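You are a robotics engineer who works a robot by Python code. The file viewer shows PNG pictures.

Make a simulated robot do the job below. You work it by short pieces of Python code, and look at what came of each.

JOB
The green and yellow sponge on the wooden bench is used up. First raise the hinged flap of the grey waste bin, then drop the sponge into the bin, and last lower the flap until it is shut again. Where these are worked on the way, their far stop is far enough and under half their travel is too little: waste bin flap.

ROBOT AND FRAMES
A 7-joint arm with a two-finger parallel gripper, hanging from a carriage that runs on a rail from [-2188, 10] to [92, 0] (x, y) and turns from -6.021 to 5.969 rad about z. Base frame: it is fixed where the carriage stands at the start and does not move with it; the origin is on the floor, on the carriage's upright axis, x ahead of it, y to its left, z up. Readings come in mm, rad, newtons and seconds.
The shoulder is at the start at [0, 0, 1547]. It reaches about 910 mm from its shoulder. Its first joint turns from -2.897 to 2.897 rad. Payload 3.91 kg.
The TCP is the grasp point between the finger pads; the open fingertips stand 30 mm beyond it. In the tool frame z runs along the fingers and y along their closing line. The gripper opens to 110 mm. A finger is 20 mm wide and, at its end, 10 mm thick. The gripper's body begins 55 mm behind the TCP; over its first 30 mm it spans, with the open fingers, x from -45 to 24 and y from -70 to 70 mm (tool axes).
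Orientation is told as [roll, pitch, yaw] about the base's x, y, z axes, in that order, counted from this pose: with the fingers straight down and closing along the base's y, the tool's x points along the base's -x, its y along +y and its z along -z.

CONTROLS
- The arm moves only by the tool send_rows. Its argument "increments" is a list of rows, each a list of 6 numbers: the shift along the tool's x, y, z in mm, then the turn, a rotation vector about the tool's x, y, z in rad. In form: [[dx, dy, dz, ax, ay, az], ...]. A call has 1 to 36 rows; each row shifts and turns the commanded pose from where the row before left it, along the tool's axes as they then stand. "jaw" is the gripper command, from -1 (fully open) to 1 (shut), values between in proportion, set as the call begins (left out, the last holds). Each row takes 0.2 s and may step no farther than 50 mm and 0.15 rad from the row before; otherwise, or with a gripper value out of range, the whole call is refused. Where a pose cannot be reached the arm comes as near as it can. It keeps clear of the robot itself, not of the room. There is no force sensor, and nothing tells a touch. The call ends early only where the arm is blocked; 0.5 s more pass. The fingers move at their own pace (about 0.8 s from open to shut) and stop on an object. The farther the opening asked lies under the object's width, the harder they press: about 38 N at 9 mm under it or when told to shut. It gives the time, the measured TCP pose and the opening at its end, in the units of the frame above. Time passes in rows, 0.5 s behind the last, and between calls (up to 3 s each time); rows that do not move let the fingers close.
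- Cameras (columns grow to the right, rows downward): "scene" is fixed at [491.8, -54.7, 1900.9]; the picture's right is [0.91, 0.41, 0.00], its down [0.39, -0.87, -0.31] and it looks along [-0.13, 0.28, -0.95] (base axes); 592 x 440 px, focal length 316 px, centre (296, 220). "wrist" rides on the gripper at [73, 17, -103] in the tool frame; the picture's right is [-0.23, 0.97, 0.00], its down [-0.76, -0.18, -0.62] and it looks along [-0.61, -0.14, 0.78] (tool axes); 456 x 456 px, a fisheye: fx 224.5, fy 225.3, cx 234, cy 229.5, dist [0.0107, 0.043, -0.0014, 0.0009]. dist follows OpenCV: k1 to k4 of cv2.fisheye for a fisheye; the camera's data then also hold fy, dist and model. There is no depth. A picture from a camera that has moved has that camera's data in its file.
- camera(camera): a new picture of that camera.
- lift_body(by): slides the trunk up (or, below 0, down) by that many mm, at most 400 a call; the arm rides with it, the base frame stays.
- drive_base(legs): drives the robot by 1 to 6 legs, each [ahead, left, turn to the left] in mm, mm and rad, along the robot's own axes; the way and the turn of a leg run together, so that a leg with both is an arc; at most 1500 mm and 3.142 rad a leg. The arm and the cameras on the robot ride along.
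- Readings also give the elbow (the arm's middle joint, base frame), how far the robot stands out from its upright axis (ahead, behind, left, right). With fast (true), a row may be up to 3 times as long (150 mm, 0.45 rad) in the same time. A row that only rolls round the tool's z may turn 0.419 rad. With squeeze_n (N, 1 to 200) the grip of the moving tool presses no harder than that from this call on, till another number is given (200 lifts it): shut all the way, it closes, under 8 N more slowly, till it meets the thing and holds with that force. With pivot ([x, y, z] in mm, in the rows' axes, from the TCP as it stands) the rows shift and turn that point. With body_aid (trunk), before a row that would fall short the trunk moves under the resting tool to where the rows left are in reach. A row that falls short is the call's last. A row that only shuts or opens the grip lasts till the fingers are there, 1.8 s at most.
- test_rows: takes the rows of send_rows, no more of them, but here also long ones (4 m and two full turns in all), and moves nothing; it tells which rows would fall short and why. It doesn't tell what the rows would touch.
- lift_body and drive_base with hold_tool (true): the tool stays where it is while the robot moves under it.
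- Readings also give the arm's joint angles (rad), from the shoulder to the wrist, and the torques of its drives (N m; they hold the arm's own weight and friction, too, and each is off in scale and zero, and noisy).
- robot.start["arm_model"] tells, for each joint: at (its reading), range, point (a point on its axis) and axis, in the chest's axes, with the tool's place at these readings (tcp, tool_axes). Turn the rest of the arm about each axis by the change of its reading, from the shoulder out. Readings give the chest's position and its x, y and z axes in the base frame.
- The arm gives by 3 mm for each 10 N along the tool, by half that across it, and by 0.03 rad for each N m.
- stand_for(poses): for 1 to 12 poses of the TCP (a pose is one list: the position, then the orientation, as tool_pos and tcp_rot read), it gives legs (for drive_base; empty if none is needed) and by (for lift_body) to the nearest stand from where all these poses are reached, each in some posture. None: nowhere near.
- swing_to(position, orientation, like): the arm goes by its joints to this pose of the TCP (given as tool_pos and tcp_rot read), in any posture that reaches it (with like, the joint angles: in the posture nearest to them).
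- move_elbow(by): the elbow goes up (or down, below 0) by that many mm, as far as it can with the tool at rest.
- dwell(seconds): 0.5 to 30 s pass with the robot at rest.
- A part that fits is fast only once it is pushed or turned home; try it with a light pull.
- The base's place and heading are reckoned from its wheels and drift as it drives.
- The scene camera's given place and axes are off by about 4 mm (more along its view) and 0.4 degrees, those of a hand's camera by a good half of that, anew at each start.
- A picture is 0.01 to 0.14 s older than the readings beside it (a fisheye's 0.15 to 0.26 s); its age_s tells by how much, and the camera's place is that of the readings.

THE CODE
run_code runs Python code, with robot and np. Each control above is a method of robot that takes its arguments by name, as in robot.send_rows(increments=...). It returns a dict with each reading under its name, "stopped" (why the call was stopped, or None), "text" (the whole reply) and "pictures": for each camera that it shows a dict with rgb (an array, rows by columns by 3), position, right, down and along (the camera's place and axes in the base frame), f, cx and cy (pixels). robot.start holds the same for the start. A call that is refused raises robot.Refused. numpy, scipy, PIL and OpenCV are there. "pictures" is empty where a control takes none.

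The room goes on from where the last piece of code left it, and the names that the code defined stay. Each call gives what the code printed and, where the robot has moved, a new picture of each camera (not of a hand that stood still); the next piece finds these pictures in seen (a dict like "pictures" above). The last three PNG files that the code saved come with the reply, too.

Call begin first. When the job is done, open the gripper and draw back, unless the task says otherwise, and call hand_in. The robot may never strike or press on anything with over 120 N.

Request:
begin()

```text
The code runs in /workdir/runs/start0.
t: 0.0
tool_pos: [509.0, 14.7, 1157.1]
tcp_rot: [0.0, 0.0, 0.001]
finger_gap: 110.0
joint angles: [0.347, 0.482, -0.515, 1.595, 0.255, -2.011, 0.227]
joint torques: [0.57, 16.04, 1.53, 5.06, 0.2, -0.06, 0.12]
elbow: [188.8, -48.4, 1247.8]
trunk travel left (down, up): [-469.0, 111.0]
robot x, y, heading: [-2.1, 0.4, 0.003]
stands out: [558.0, 94.0, 117.0, 112.0]
chest position: [-0.7, -0.7, 1546.4]
chest axes: [[1.0, 0.0, 0.0], [0.0, 1.0, 0.0], [0.0, 0.0, 1.0]]
at 0 s; pictures: scene, wrist
```

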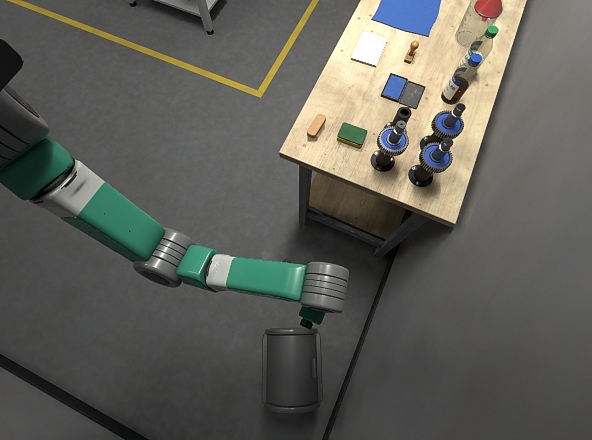

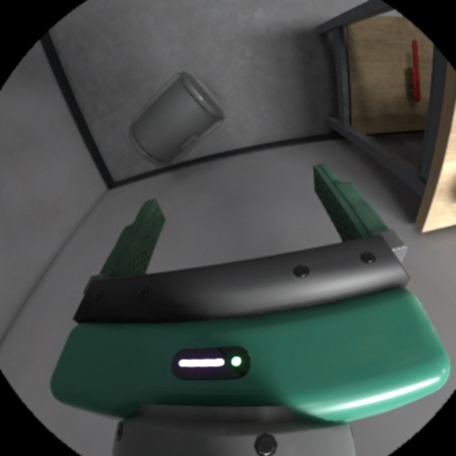

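```python
from PIL import Image
import cv2
s=robot.start
print({k:v for k,v in s.items() if k not in('pictures','text')})
for k,p in s['pictures'].items():
    print(k,{a:b for a,b in p.items() if a!='rgb'})
def crop(rgb,box,sc,name):
    im=Image.fromarray(rgb).crop(box)
    im=im.resize((int(im.width*sc),int(im.height*sc)),Image.BICUBIC); im.save(name)
crop(s['pictures']['scene']['rgb'],(230,290,370,440),6,'a.png')
crop(s['pictures']['scene']['rgb'],(270,70,490,240),4.5,'b.png')
crop(s['pictures']['wrist']['rgb'],(110,50,250,190),6,'c.png')
```

```text
{'stopped': None, 't': 0.0, 'tool_pos': [509.0, 14.7, 1157.1], 'tcp_rot': [0.0, 0.0, 0.001], 'finger_gap': 110.0, 'joint angles': [0.347, 0.482, -0.515, 1.595, 0.255, -2.011, 0.227], 'joint torques': [0.57, 16.04, 1.53, 5.06, 0.2, -0.06, 0.12], 'elbow': [188.8, -48.4, 1247.8], 'trunk travel left (down, up)': [-469.0, 111.0], 'robot x, y, heading': [-2.1, 0.4, 0.003], 'stands out': [558.0, 94.0, 117.0, 112.0], 'chest position': [-0.7, -0.7, 1546.4], 'chest axes': [[1.0, 0.0, 0.0], [0.0, 1.0, 0.0], [0.0, 0.0, 1.0]], 'arm_model': {'at': [0.34802, 0.48241, -0.5154, 1.59523, 0.25482, -2.0101, 0.22724], 'range': [[-2.86234, 2.86234], [-1.15192, 2.16421], [-2.56563, 2.56563], [0.03491, 2.56563], [-2.86234, 2.86234], [-2.00713, 2.00713], [-3.00197, 3.00197]], 'point': [[0.0, 0.0, 102.8], [0.0, 0.0, 0.0], [46.5, -16.9, -94.5], [188.6, -48.7, -299.9], [302.9, -31.9, -285.9], [509.4, 15.9, -186.3], [509.4, 15.9, -256.3]], 'axis': [[0.0, 0.0, -1.0], [-0.341, -0.9401, 0.0], [0.4361, -0.1582, -0.8859], [0.1138, -0.9668, 0.2287], [0.8818, 0.2044, 0.4251], [0.2256, -0.9742, 0.0005], [-0.0001, -0.0005, -1.0]], 'slides': [False, False, False, False, False, False, False], 'tcp': [509.4, 15.8, -391.3], 'tool_axes': [[-1.0, -0.0003, 0.0001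], [-0.0003, 1.0, -0.0005], [-0.0001, -0.0005, -1.0]]}}
scene {'position': array([ 491.8,  -54.7, 1900.9]), 'right': array([0.9109, 0.4127, 0.    ]), 'down': array([ 0.393 , -0.8674, -0.3052]), 'along': array([-0.126 ,  0.278 , -0.9523]), 'f': 316.4, 'cx': 296.0, 'cy': 220.0, 'age_s': 0.047}
wrist {'position': array([ 437.3,   32.7, 1259.1]), 'right': array([2.270e-01, 9.739e-01, 3.000e-04]), 'down': array([ 0.7617, -0.1777,  0.623 ]), 'along': array([ 0.6069, -0.1412, -0.7821]), 'f': 224.5, 'cx': 234.0, 'cy': 229.5, 'fy': 225.3, 'dist': array([ 0.0107,  0.043 , -0.0014,  0.0009]), 'model': 'fisheye', 'age_s': 0.212}
at 0 s; pictures: a.png, b.png, c.png
```

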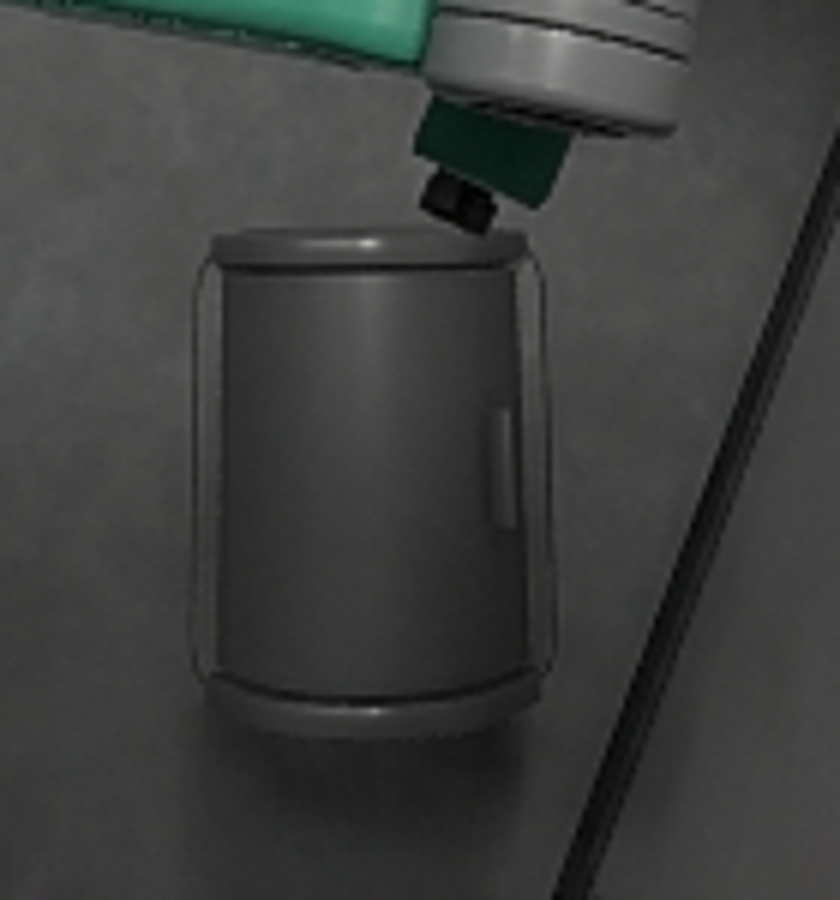

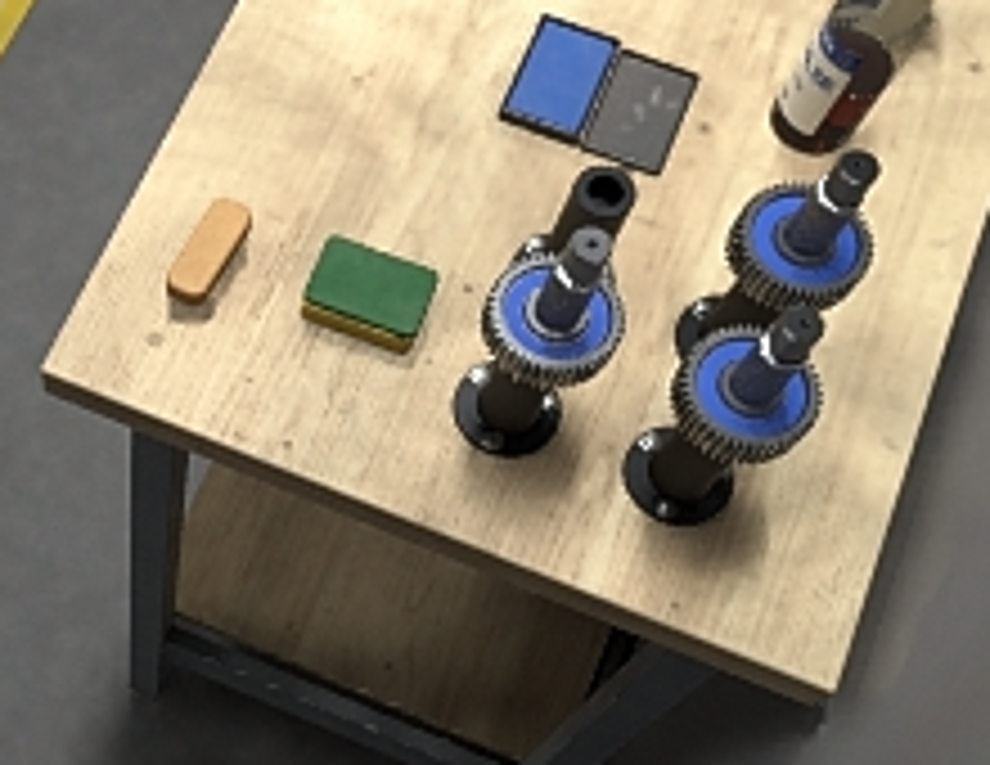

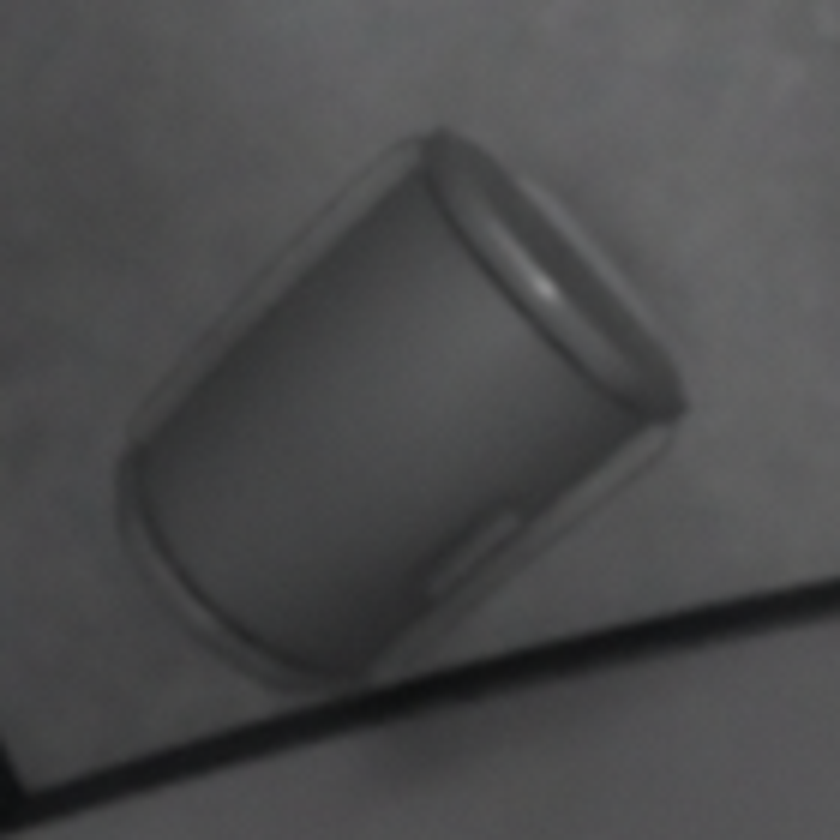

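```python
from scipy.spatial.transform import Rotation as Rot
np.set_printoptions(precision=3,suppress=True,linewidth=150)
R0=np.diag([-1.,1,-1])
def RofE(e): return Rot.from_euler('xyz',e).as_matrix()@R0
def EofR(R): return Rot.from_matrix(R@R0.T).as_euler('xyz')
def ray(p,u,v):
    if p.get('model')=='fisheye':
        K=np.array([[p['f'],0,p['cx']],[0,p['fy'],p['cy']],[0,0,1]])
        x=(u-p['cx'])/p['f']; y=(v-p['cy'])/p['fy']; td=np.hypot(x,y); k=p['dist']; t=td
        for _ in range(20):
            f=t*(1+k[0]*t**2+k[1]*t**4+k[2]*t**6+k[3]*t**8)-td
            t-=f/(1+3*k[0]*t**2+5*k[1]*t**4+7*k[2]*t**6+9*k[3]*t**8)
        d=np.array([np.sin(t)*x/max(td,1e-9),np.sin(t)*y/max(td,1e-9),np.cos(t)])
    else:
        d=np.array([(u-p['cx'])/p['f'],(v-p['cy'])/p['f'],1.])
    d=d[0]*np.array(p['right'])+d[1]*np.array(p['down'])+d[2]*np.array(p['along'])
    return np.array(p['position'],float),d/np.linalg.norm(d)
def proj(p,X):
    X=np.atleast_2d(np.array(X,float))-np.array(p['position'])
    c=np.stack([X@p['right'],X@p['down'],X@p['along']],1)
    if p.get('model')=='fisheye':
        r=np.hypot(c[:,0],c[:,1]); t=np.arctan2(r,c[:,2]); k=p['dist']
        td=t*(1+k[0]*t**2+k[1]*t**4+k[2]*t**6+k[3]*t**8)
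        return np.stack([p['cx']+p['f']*td*c[:,0]/r,p['cy']+p['fy']*td*c[:,1]/r],1)
    return np.stack([p['cx']+p['f']*c[:,0]/c[:,2],p['cy']+p['f']*c[:,1]/c[:,2]],1)
def onz(p,u,v,z):
    o,d=ray(p,u,v); return o+d*(z-o[2])/d[2]
def tri(obs):
    A=np.zeros((3,3));b=np.zeros(3);rs=[]
    for p,u,v in obs:
        o,d=ray(p,u,v);M=np.eye(3)-np.outer(d,d);A+=M;b+=M@o;rs.append((o,M))
    X=np.linalg.solve(A,b)
    return X,[round(float(np.linalg.norm(M@(X-o))),1) for o,M in rs]
S0=s['pictures']['scene'];W0=s['pictures']['wrist']
sc=lambda x,y:(S0,230+x/6-.5,290+y/6-.5); wc=lambda x,y:(W0,110+x/6-.5,50+y/6-.5)
print('tab',tri([sc(500,410),wc(515,515)]),tri([sc(505,525),wc(425,590)]))
print('corner',tri([sc(212,245),wc(435,130)]),tri([sc(527,245),wc(688,405)]),tri([sc(208,690),wc(120,465)]))
print('bench corner', tri([(S0,280,153),(W0,418,232)]), tri([(S0,455,224),(W0,418,232)]))
for z in (700,750,800,850,900):
    print(z,onz(S0,280,153,z),onz(S0,455,224,z),onz(S0,352,132,z+30))
print('floor wall',onz(S0,328,430,0),onz(S0,395,255,0),onz(S0,0,360,0),onz(S0,140,438,0))
print(onz(W0,112,186,0),onz(W0,330,138,0),onz(W0,45,40,0))
```

```text
tab (array([ 621.159, -163.4  ,  394.264]), [0.9, 0.9]) (array([ 651.075, -230.764,  412.931]), [2.9, 2.9])
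corner (array([ 371.862, -150.297,  346.084]), [4.4, 4.4]) (array([605.3  , -50.072, 234.112]), [0.9, 0.9]) (array([ 506.118, -415.87 ,  386.377]), [1.2, 1.2])
bench corner (array([ 383.734,  110.478, 1327.947]), [114.7, 114.7]) (array([849.909, 449.536, 884.331]), [0.2, 0.2])
700 [146.435 541.654 700.   ] [914.71  541.164 700.   ] [391.797 744.821 730.   ]
750 [160.815 516.825 750.   ] [897.102 516.355 750.   ] [396.067 710.679 780.   ]
800 [175.194 491.995 800.   ] [879.494 491.546 800.   ] [400.337 676.538 830.   ]
850 [189.574 467.166 850.   ] [861.886 466.737 850.   ] [404.608 642.397 880.   ]
900 [203.953 442.336 900.   ] [844.278 441.928 900.   ] [408.878 608.255 930.   ]
floor wall [ 865.386 -476.022    0.   ] [882.154 545.185   0.   ] [-914.238 -914.635    0.   ] [  -5.814 -910.036    0.   ]
[ 856.214 -920.391    0.   ] [872.762 513.7     0.   ] [-158.04  -925.575    0.   ]
at 0 s; pictures: none, as the robot has not moved
```

```python
last=dict(s)
def st(r,show=True):
    global last
    last=r
    if show: print('stopped',r.get('stopped'),'t',r['t'],'pos',r['tool_pos'],'rot',r['tcp_rot'],'gap',r['finger_gap'],'\n  q',r['joint angles'],'elb',r['elbow'],'trunk',r['trunk travel left (down, up)'],'\n  tq',r['joint torques'])
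    return r
def rows_between(p0,Ra,p1,Rb,step=40,astep=0.12):
    p0=np.array(p0,float);p1=np.array(p1,float)
    rv=Rot.from_matrix(Ra.T@Rb).as_rotvec()
    n=max(1,int(np.ceil(max(np.linalg.norm(p1-p0)/step,np.linalg.norm(rv)/astep))))
    rows=[];R=Ra.copy();dR=Rot.from_rotvec(rv/n).as_matrix()
    for i in range(n):
        rows.append(list(R.T@(p1-p0)/n)+list(rv/n));R=R@dR
    return [[float(x) for x in r] for r in rows]
def cur(): return np.array(last['tool_pos'],float),RofE(last['tcp_rot'])
def plan(wps,step=40,astep=0.12):
    p,R=cur();rows=[]
    for p1,R1 in wps:
        if R1 is None:R1=R
        rows+=rows_between(p,R,p1,R1,step,astep);p,R=np.array(p1,float),R1
    return rows
def go(wps,step=40,astep=0.12,show=True,**kw):
    rows=plan(wps,step,astep)
    for i in range(0,len(rows),36):
        r=st(robot.send_rows(increments=rows[i:i+36],**kw),show)
        if r['stopped']: print(r['text']);break
    return r
def test(wps,step=40,astep=0.12):
    r=robot.test_rows(increments=plan(wps,step,astep)); print(r['text']); return r
def snap(c='wrist'):
    return robot.camera(camera=c)['pictures'][c]
test([([450,-230,1100],RofE([0,0,0]))])
go([([450,-230,1100],RofE([0,0,0]))])
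st(robot.lift_body(by=-300))
```

```text
every row is in reach
stopped None t 1.9 pos [448.8, -230.3, 1099.5] rot [0.002, 0.0, 0.002] gap 110.0 
  q [0.771, 0.4, -0.401, 1.517, 0.162, -1.885, -0.351] elb [134.8, -106.9, 1233.9] trunk [-469.0, 111.0] 
  tq [-0.08, 15.08, 0.49, 5.93, 0.13, -0.06, 0.18]
stopped None t 6.3 pos [449.4, -230.8, 798.3] rot [0.0, 0.0, 0.001] gap 110.0 
  q [0.798, 0.405, -0.436, 1.517, 0.176, -1.881, -0.339] elb [131.6, -110.9, 930.7] trunk [-169.0, 411.0] 
  tq [0.53, 15.17, 0.87, 5.6, 0.18, -0.14, 0.15]
at 6 s; pictures: scene, wrist
```

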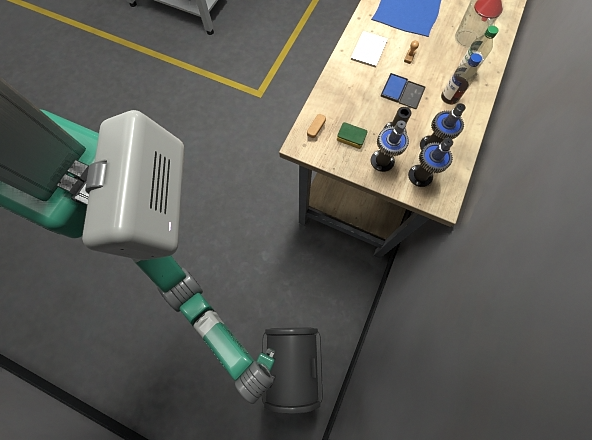

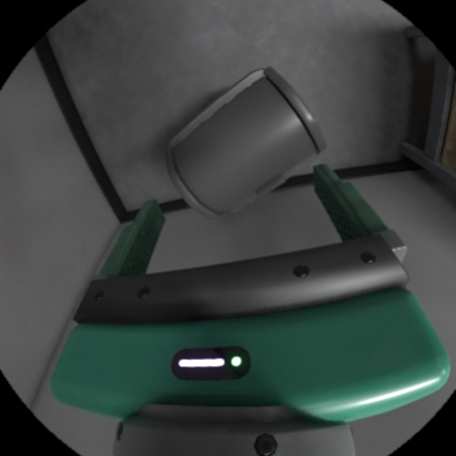

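```python
def enh(rgb,box,sc,name,lo=None,hi=None):
    a=rgb[box[1]:box[3],box[0]:box[2]].astype(float)
    lo=np.percentile(a,0.5) if lo is None else lo; hi=np.percentile(a,99.5) if hi is None else hi
    a=np.clip((a-lo)/(hi-lo),0,1)*255
    im=Image.fromarray(a.astype(np.uint8)); im=im.resize((int(im.width*sc),int(im.height*sc)),Image.BICUBIC); im.save(name)
W1=seen['wrist'];S1=seen['scene']
enh(W1['rgb'],(150,50,350,250),5,'a.png')
wps=[([600,-200,720],RofE([0,0.35,0.42]))]
test(wps)
```

```text
would fall short: row 4, 5 (row 4: the arm is stretched; short by 14.0 mm and 0.052 rad; no clear posture reaches the last pose from here; with body_aid the robot looks for a place from which the rows are in reach)
at 6 s; pictures: scene, wrist, a.png
```

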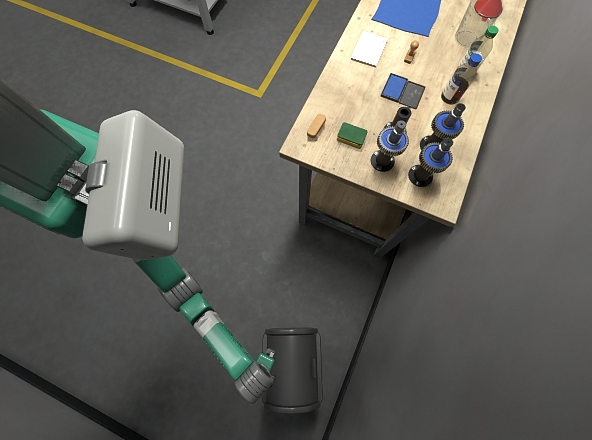

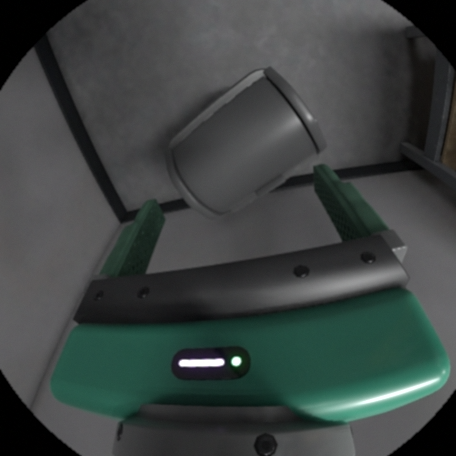

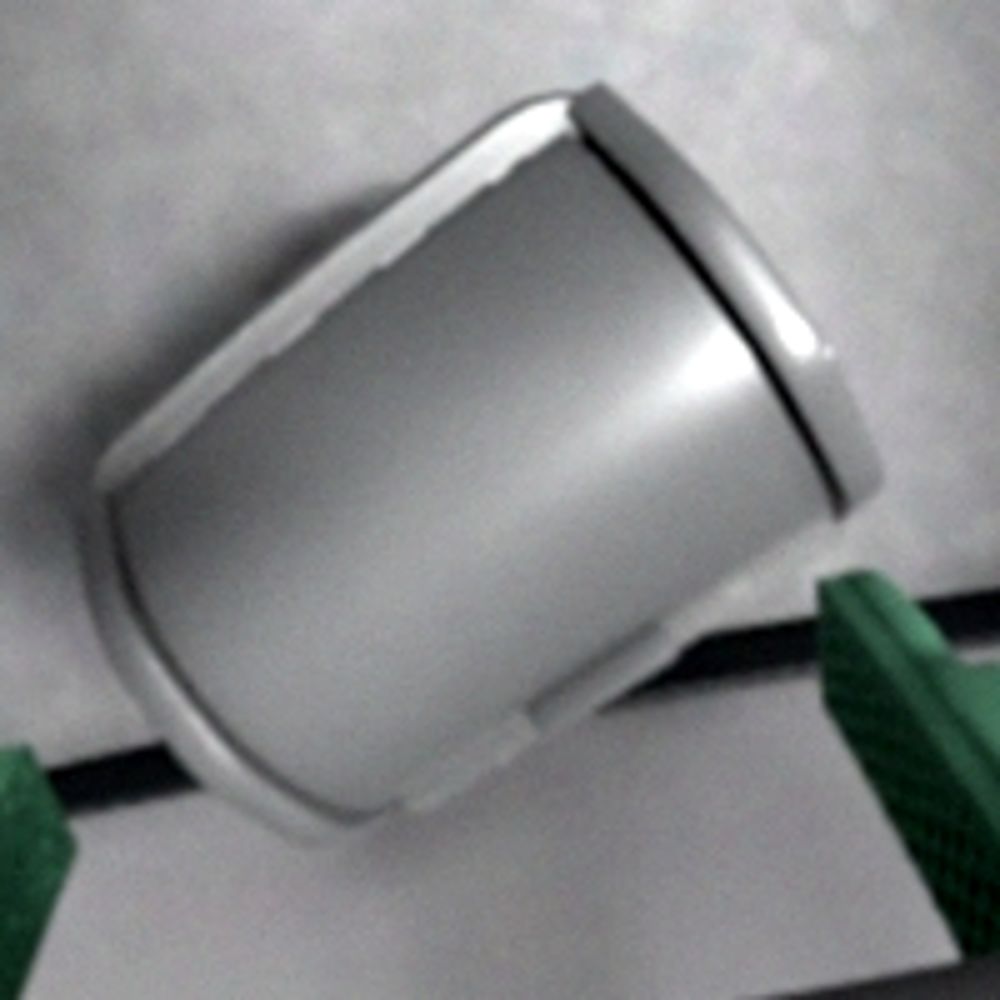

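```python
st(robot.drive_base(legs=[[85,0,0]]))
st(robot.lift_body(by=-110))
print(last['robot x, y, heading'],last['stands out'],last['chest position'])
W2=snap()
enh(W2['rgb'],(110,10,390,290),3.6,'a.png')
```

```text
stopped None t 7.6 pos [532.4, -230.2, 799.4] rot [0.0, 0.0, -0.001] gap 110.0 
  q [0.798, 0.405, -0.436, 1.517, 0.176, -1.883, -0.339] elb [214.6, -111.1, 931.5] trunk [-169.0, 411.0] 
  tq [0.57, 15.51, 0.7, 5.35, 0.19, -0.08, 0.15]
stopped None t 9.5 pos [533.5, -229.5, 688.7] rot [0.0, 0.0, -0.001] gap 110.0 
  q [0.801, 0.405, -0.443, 1.515, 0.176, -1.88, -0.335] elb [214.8, -112.4, 824.5] trunk [-59.0, 521.0] 
  tq [0.33, 14.94, 0.87, 5.41, 0.18, 0.03, 0.13]
[83.9, -2.2, -0.004] [498.0, 100.0, 117.0, 300.0] [84.5, 0.6, 1138.4]
at 10 s; pictures: scene, wrist, a.png
```

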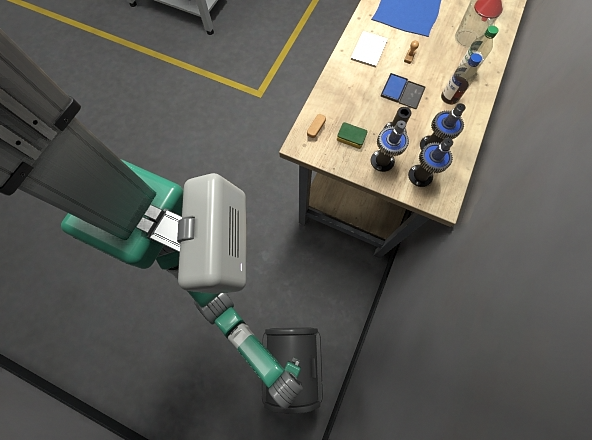

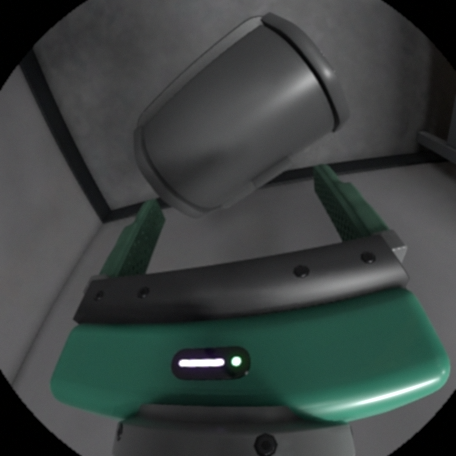

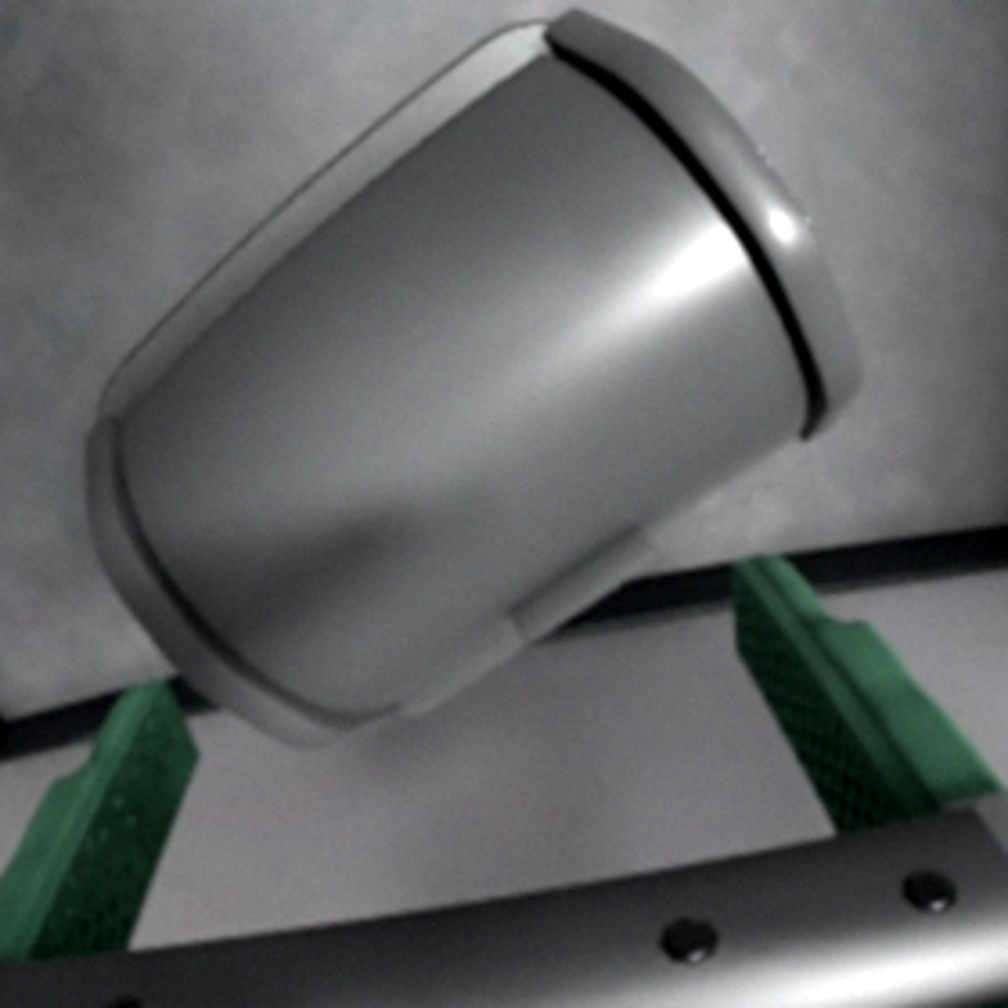

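```python
st(robot.lift_body(by=-40),False)
wps=[([590,-90,620],RofE([0,0,-1.15]))]
test(wps); go(wps)
W3=snap()
enh(W3['rgb'],(90,10,390,310),3.4,'a.png')
```

```text
every row is in reach
stopped None t 13.4 pos [589.6, -92.3, 618.8] rot [-0.001, -0.002, -1.148] gap 110.0 
  q [0.382, 0.4, -0.283, 1.41, 0.112, -1.794, 1.051] elb [247.8, -54.1, 787.3] trunk [-19.0, 561.0] 
  tq [-0.03, 16.39, 0.29, 5.57, 0.19, -0.01, 0.18]
at 13 s; pictures: scene, wrist, a.png
```

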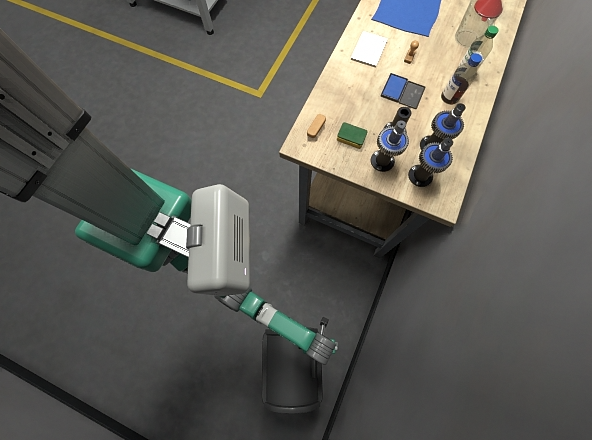

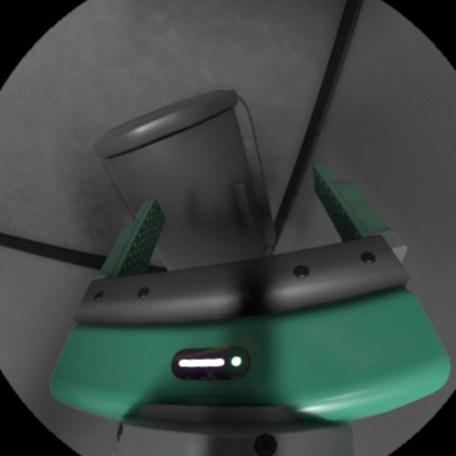

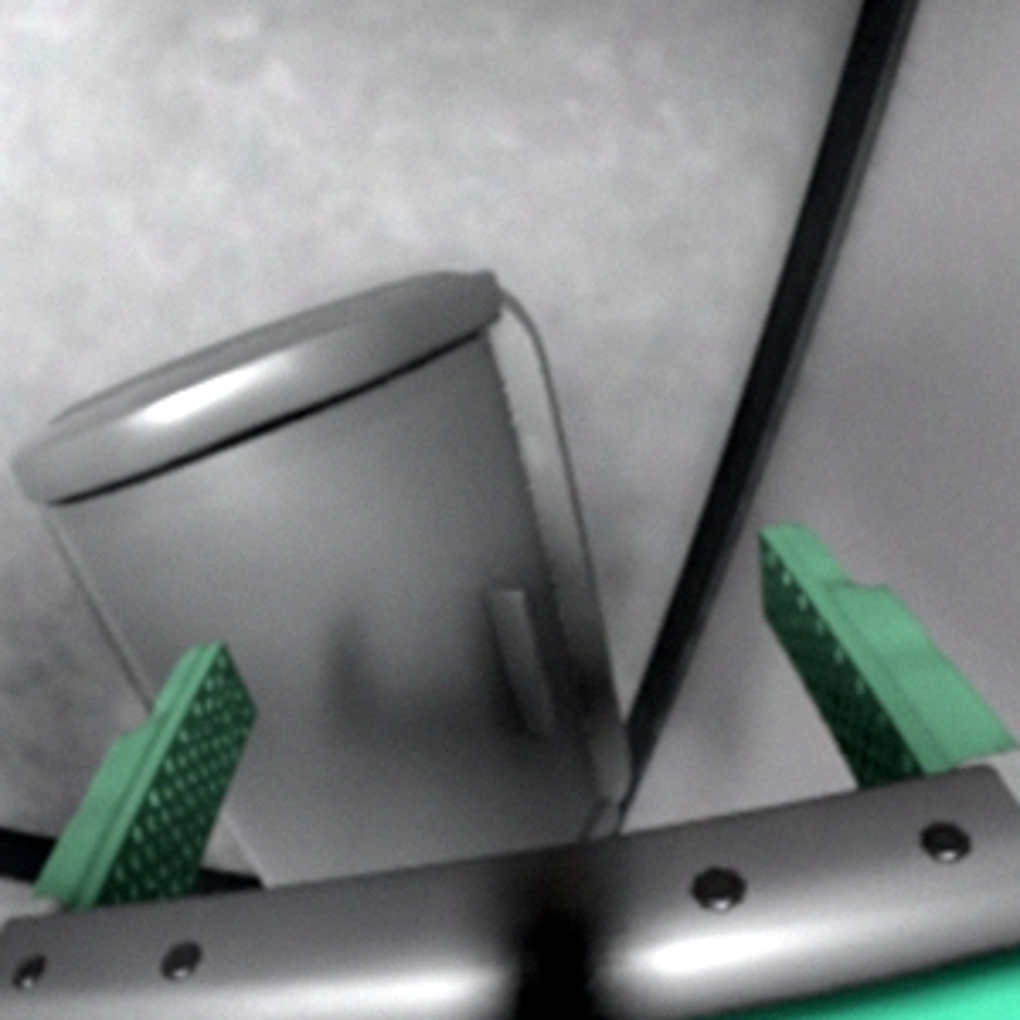

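```python
def mk(P,box,s): return lambda x,y:(P,box[0]+x/s-.5,box[1]+y/s-.5)
w1=mk(W1,(150,50),5);w2=mk(W2,(110,10),3.6);w3=mk(W3,(90,10),3.4)
print('tab +v',tri([w2(650,538),w3(510,590),w1(672,635),sc(500,408)]))
print('tab -v',tri([w2(518,630),w3(545,735),w1(533,722),sc(505,527)]))
print('flap +v hinge side',tri([w2(553,52),w3(52,503),w1(582,135),sc(222,272)]))
print('flap +v tab side',tri([w2(806,440),w3(487,330),sc(513,267)]))
print('flap -v hinge side',tri([w2(120,420),w1(112,497),sc(218,675)]))
print('cheek +v hinge side',tri([w2(578,10),w1(600,82),sc(213,236)]))
```

```text
tab +v (array([ 611.455, -154.574,  441.383]), [4.4, 1.9, 3.5, 6.8])
tab -v (array([ 644.807, -224.496,  440.172]), [3.0, 3.6, 3.2, 6.6])
flap +v hinge side (array([ 393.426, -155.778,  415.325]), [3.4, 4.3, 5.8, 5.1])
flap +v tab side (array([585.021, -62.982, 407.445]), [4.0, 3.8, 7.8])
flap -v hinge side (array([ 506.844, -410.164,  354.769]), [5.3, 3.2, 3.3])
cheek +v hinge side (array([ 373.96 , -139.703,  409.109]), [0.7, 4.2, 4.9])
at 13 s; pictures: none, as the robot has not moved
```

```python
a=0.445;U=np.array([np.cos(a),np.sin(a),0]);V=np.array([-np.sin(a),np.cos(a),0]);Z=np.array([0,0,1.])
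T0=np.array([628,-189.5,0])
def B(u,v,z): return T0+u*U+v*V+z*Z
def toB(X): X=np.array(X)-T0; return np.array([X@U,X@V,X[2]])
def onv(p,x,y,v):
    o,d=ray(p,x,y); return toB(o+d*(v-(o-T0)@V)/(d@V))
for X in ([393.426,-155.778,415.325],[585.021,-62.982,407.445],[373.96,-139.703,409.109]):print(toB(X))
for pt in [(553,50),(600,83),(640,115),(720,205),(778,300),(810,400),(806,438)]: print(onv(*w2(*pt),132))
print()
for pt in [(52,503),(130,482),(230,443),(330,403),(420,365),(487,332)]: print(onv(*w3(*pt),132))
print()
for pt in [(120,420),(125,490),(160,570),(220,645),(290,698),(350,715),(400,706)]: print(onv(*w2(*pt),-132))
```

```text
[-197.213  131.412  415.325]
[ 15.667 132.697 407.445]
[-207.864  154.301  409.109]
[-198.854  132.     427.346]
[-176.111  132.     457.292]
[-158.287  132.     477.811]
[-119.099  132.     500.161]
[-80.302 132.    501.213]
[-29.106 132.    470.609]
[  3.198 132.    429.031]

[-177.568  132.     437.794]
[-122.478  132.     464.607]
[-80.179 132.    462.479]
[-44.176 132.    449.494]
[-12.703 132.    423.489]
[ 13.456 132.    379.804]

[-206.193 -132.     385.214]
[-176.355 -132.     437.624]
[-139.176 -132.     469.341]
[ -97.205 -132.     480.979]
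[ -54.043 -132.     472.464]
[ -16.462 -132.     442.585]
[  19.348 -132.     390.314]
at 13 s; pictures: none, as the robot has not moved
```

```python
st(robot.lift_body(by=-15),False)
wps=[(B(10,20,555),RofE([0,0,a-np.pi/2]))]
test(wps); go(wps)
W4=snap()
enh(W4['rgb'],(130,60,350,280),4.5,'a.png')
wps=[(B(10,0,560),RofE([0,0,a-np.pi+0.02]))]
test(wps); go(wps)
W5=snap()
enh(W5['rgb'],(60,40,400,280),3,'b.png')
```

```text
every row is in reach
stopped None t 15.1 pos [627.0, -166.0, 555.5] rot [0.003, 0.002, -1.125] gap 110.0 
  q [0.442, 0.579, -0.271, 0.984, 0.152, -1.546, 0.906] elb [289.6, -85.7, 805.3] trunk [-4.0, 576.0] 
  tq [1.12, 18.83, 0.17, 5.97, 0.11, 0.04, 0.13]
every row is in reach
stopped None t 18.2 pos [638.9, -185.5, 558.5] rot [0.004, 0.0, -2.673] gap 110.0 
  q [0.302, 0.634, 0.04, 0.883, -0.028, -1.513, 2.34] elb [315.0, -71.5, 817.1] trunk [-4.0, 576.0] 
  tq [0.34, 19.27, -1.4, 5.95, 0.17, -0.06, 0.11]
at 18 s; pictures: scene, wrist, a.png, b.png
```

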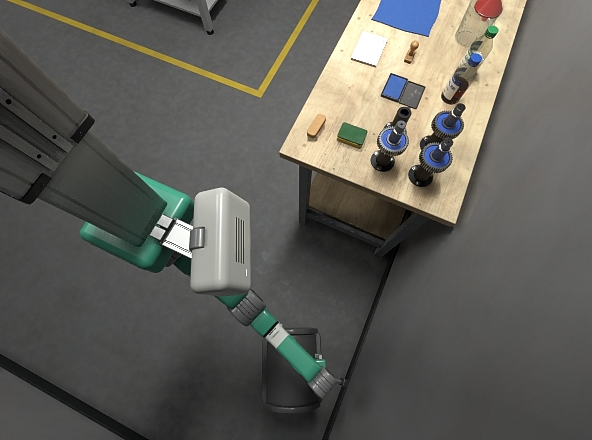

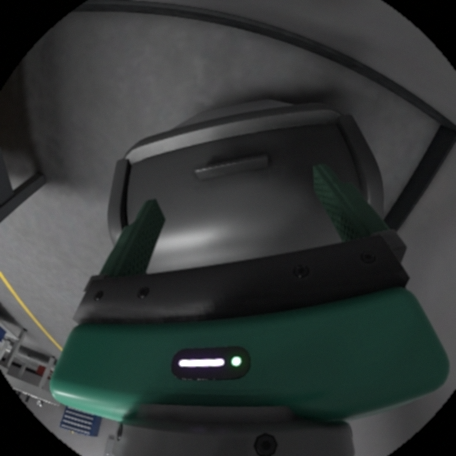

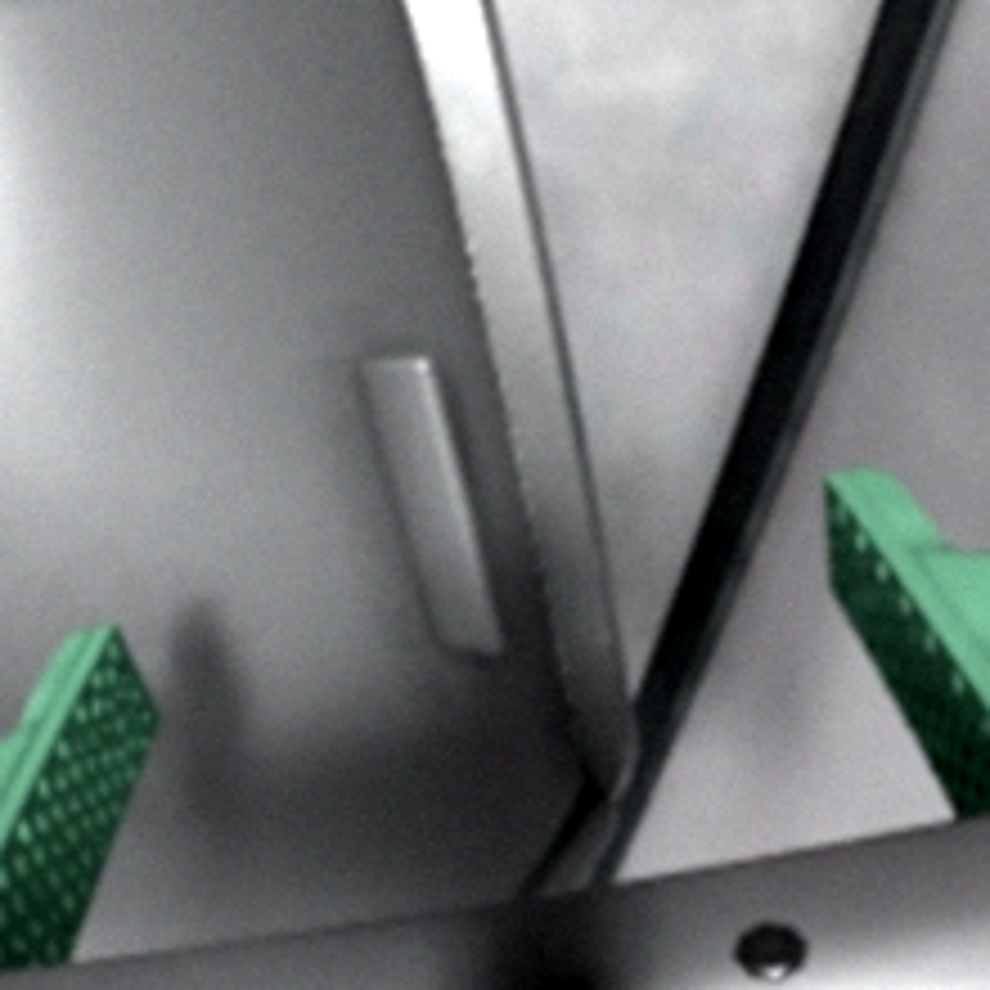

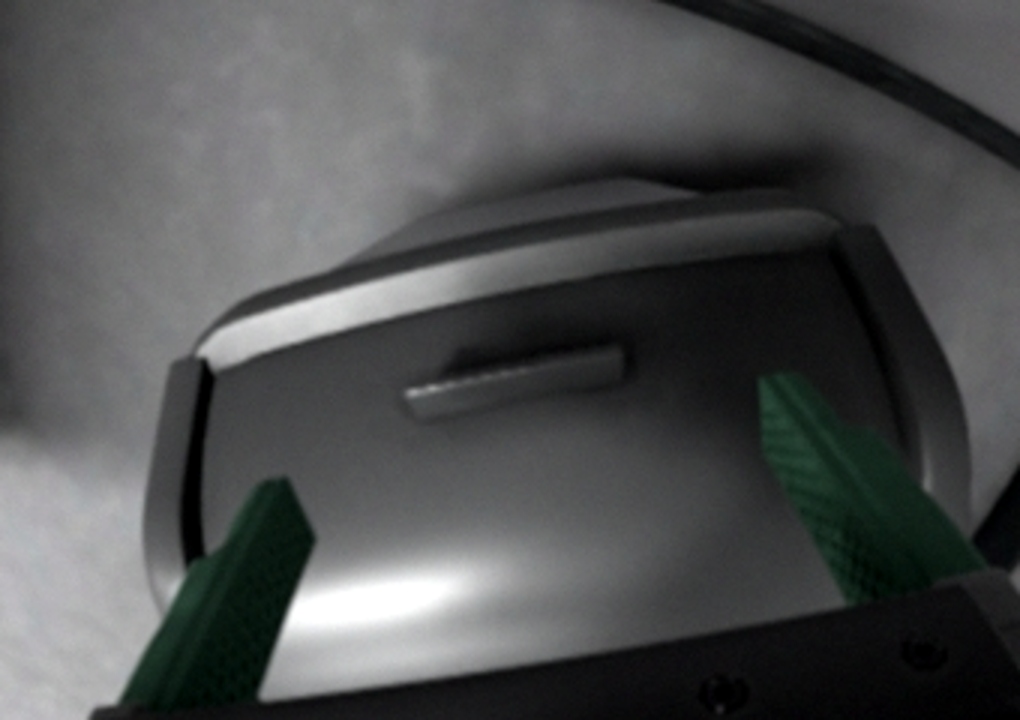

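```python
def snapn(n=4,c='wrist'):
    ps=[snap(c) for _ in range(n)]
    p=dict(ps[-1]); p['rgb']=np.mean([q['rgb'].astype(float) for q in ps],0); return p
W5=snapn(5)
enh(W5['rgb'],(180,125,290,200),9,'a.png')
enh(W4['rgb'],(190,120,270,220),9,'b.png')
print(last['t'])
```

```text
18.2
at 18 s; pictures: a.png, b.png
```

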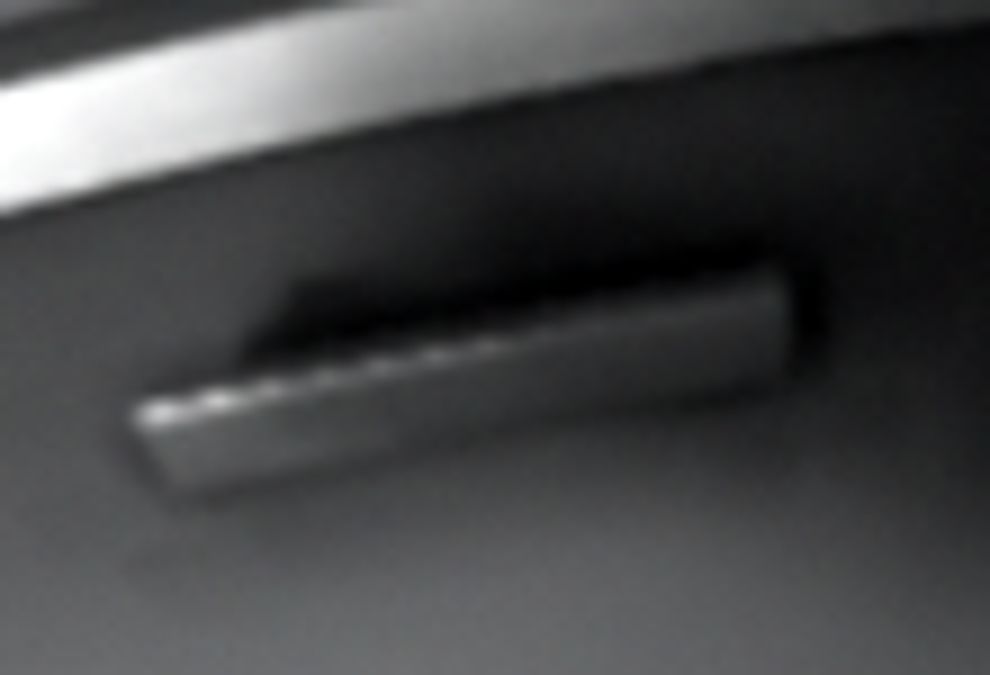

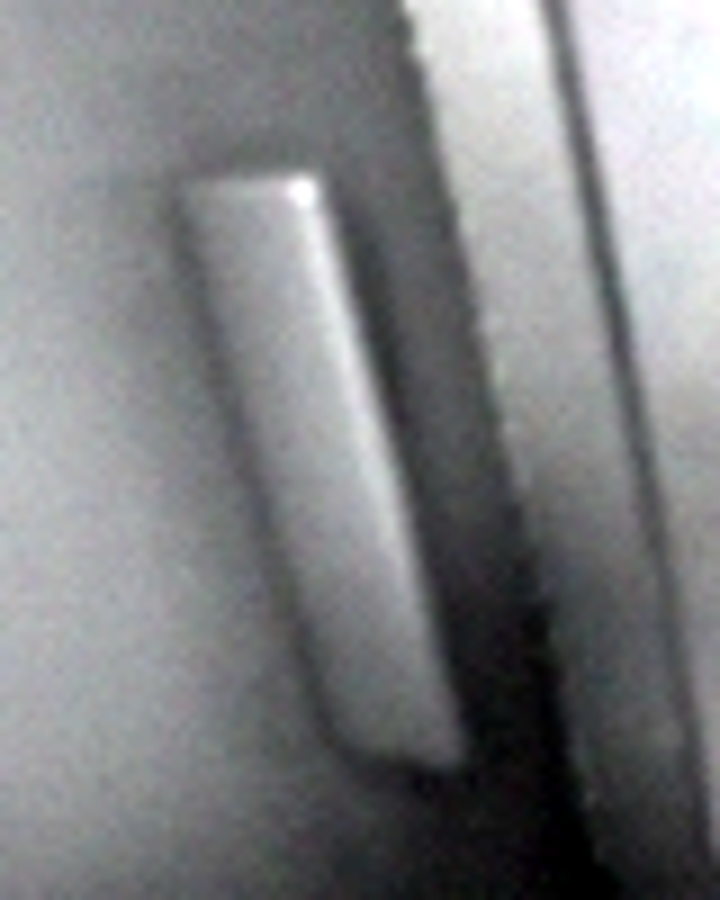

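```python
w5=mk(W5,(180,125),9);w4=mk(W4,(190,120),9)
for n,p5,p4 in [('o+',(135,408),(318,176)),('i+',(180,495),(182,183)),('o-',(787,268),(465,767)),('i-',(790,375),(345,745))]:
    X,e=tri([w5(*p5),w4(*p4)]);print(n,toB(X),e)
def Rtool(zdir,xdir):
    z=np.array(zdir,float);z/=np.linalg.norm(z);x=np.array(xdir,float);x-=z*(x@z);x/=np.linalg.norm(x)
    return np.stack([x,np.cross(z,x),z],1)
def campose(cam,R): return np.array(cam)-R@np.array([73,17,-103.])
t=0.6
Rv=Rtool(-V*np.sin(t)-Z*np.cos(t),V)
p=campose(B(10,230,500),Rv);print(toB(p))
test([(B(10,110,560),RofE([0,0,a-np.pi/2])),(p,Rv)])
```

```text
o+ [  4.484  40.837 451.748] [0.4, 0.4]
i+ [-10.938  41.256 442.848] [0.6, 0.6]
o- [  4.571 -33.473 450.519] [0.3, 0.3]
i- [-10.781 -32.286 442.705] [0.5, 0.5]
[ -7.    111.592 456.209]
every row is in reach
at 18 s; pictures: scene, wrist
```

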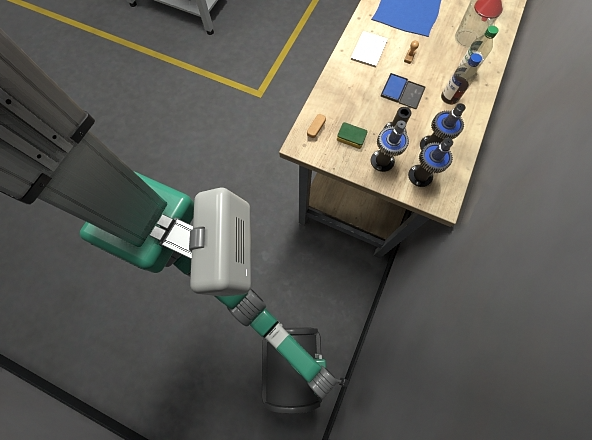

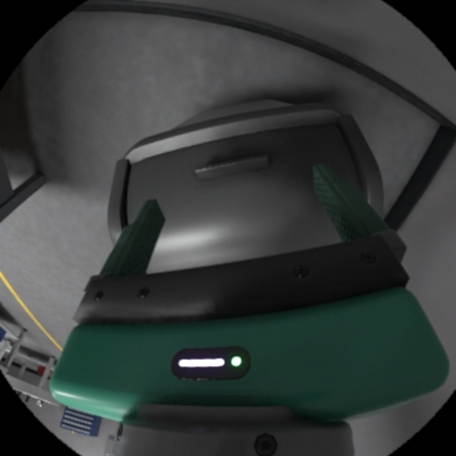

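```python
t=0.5
Rv=Rtool(-V*np.sin(t)-Z*np.cos(t),V)
p=campose(B(70,230,560),Rv);print(toB(p))
for y in(-65,65):
    for x in(-10,10):print(toB(p+Rv@np.array([x,y,30])))
wps=[(B(10,60,580),RofE([0,0,a-np.pi/2])),(p,Rv)]
r=test(wps)
if 'every row' in r['text']:
    go(wps);W6=snapn(4)
    print(proj(W6,[B(4.5,41,451.5),B(-11,41,443),B(4.5,-33,451.5)]))
    enh(W6['rgb'],(100,90,300,290),5,'a.png')
```

```text
[ 53.    116.556 504.607]
[-12.     93.397 483.074]
[-12.    110.949 473.485]
[118.     93.397 483.074]
[118.    110.949 473.485]
every row is in reach
stopped None t 22.4 pos [625.9, -62.1, 504.5] rot [-0.002, -0.499, -1.127] gap 110.0 
  q [0.222, 0.387, -0.436, 1.086, -0.332, -1.328, 1.384] elb [248.8, -26.1, 768.4] trunk [-4.0, 576.0] 
  tq [0.69, 15.07, 0.5, 5.73, -0.25, 0.14, 0.14]
[[197.255 211.224]
 [183.116 206.982]
 [217.055 236.472]]
at 22 s; pictures: scene, wrist, a.png
```

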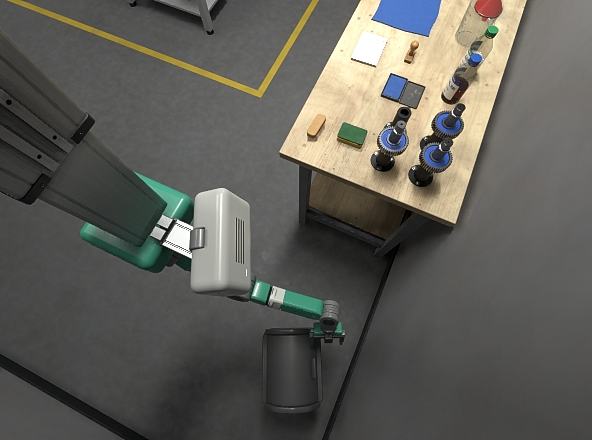

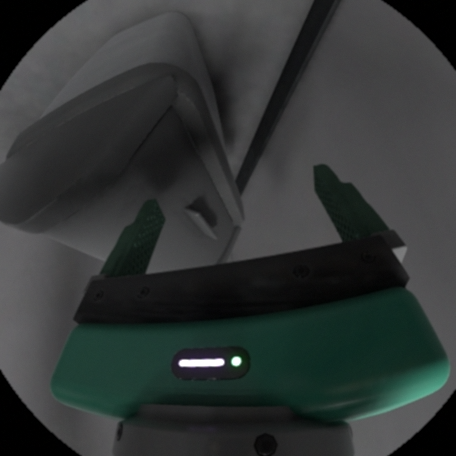

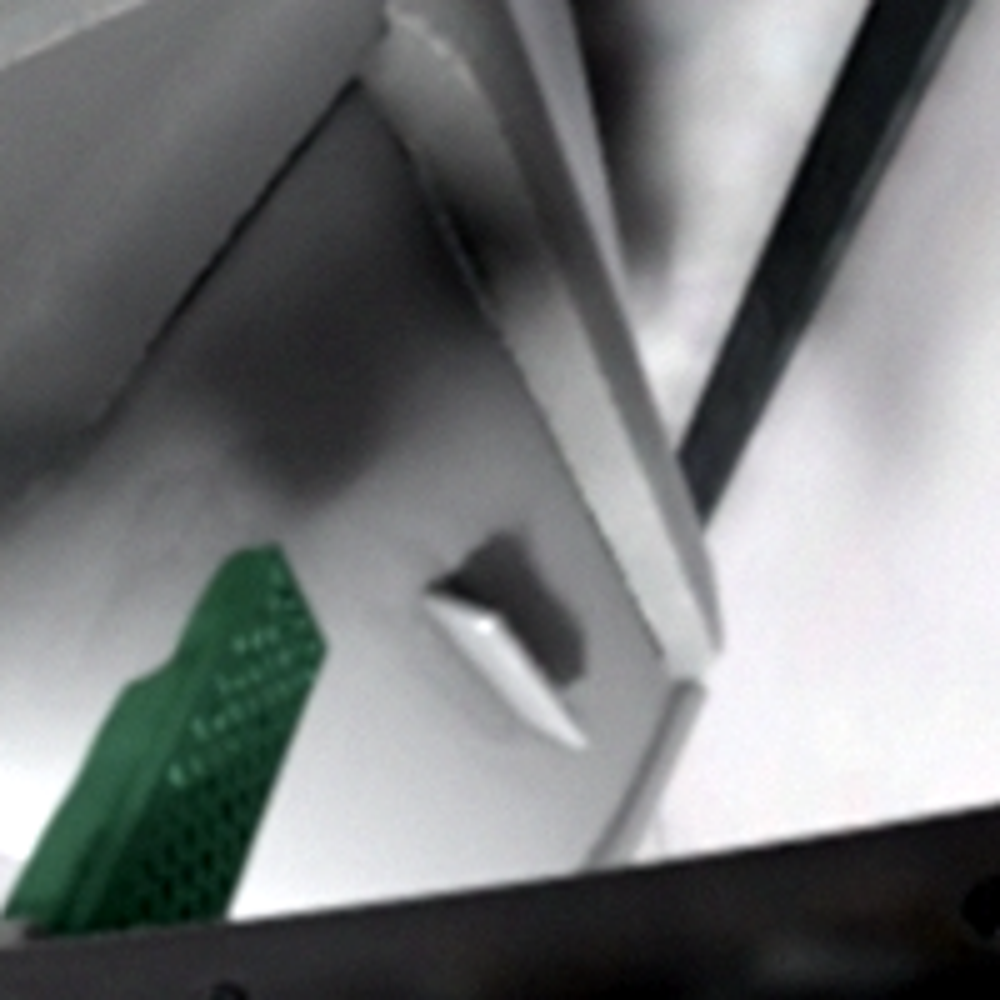

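```python
go([(B(30,100,590),RofE([0,0,a-np.pi/2]))],show=False)
wps=[(B(-230,60,590),RofE([0,0,a-0.6])),(B(-240,0,520),RofE([0,0,a]))]
r=test(wps)
if 'every row' in r['text']:
    go(wps);W7=snapn(4)
    enh(W7['rgb'],(60,20,420,290),2.8,'a.png')
```

```text
every row is in reach
stopped None t 27.4 pos [411.3, -293.6, 517.5] rot [0.004, 0.004, 0.443] gap 110.0 
  q [0.89, 0.164, -0.187, 1.477, 0.03, -1.644, -1.148] elb [152.0, -66.0, 738.0] trunk [-4.0, 576.0] 
  tq [0.68, 11.96, -0.42, 5.98, 0.08, 0.04, 0.18]
at 27 s; pictures: scene, wrist, a.png
```

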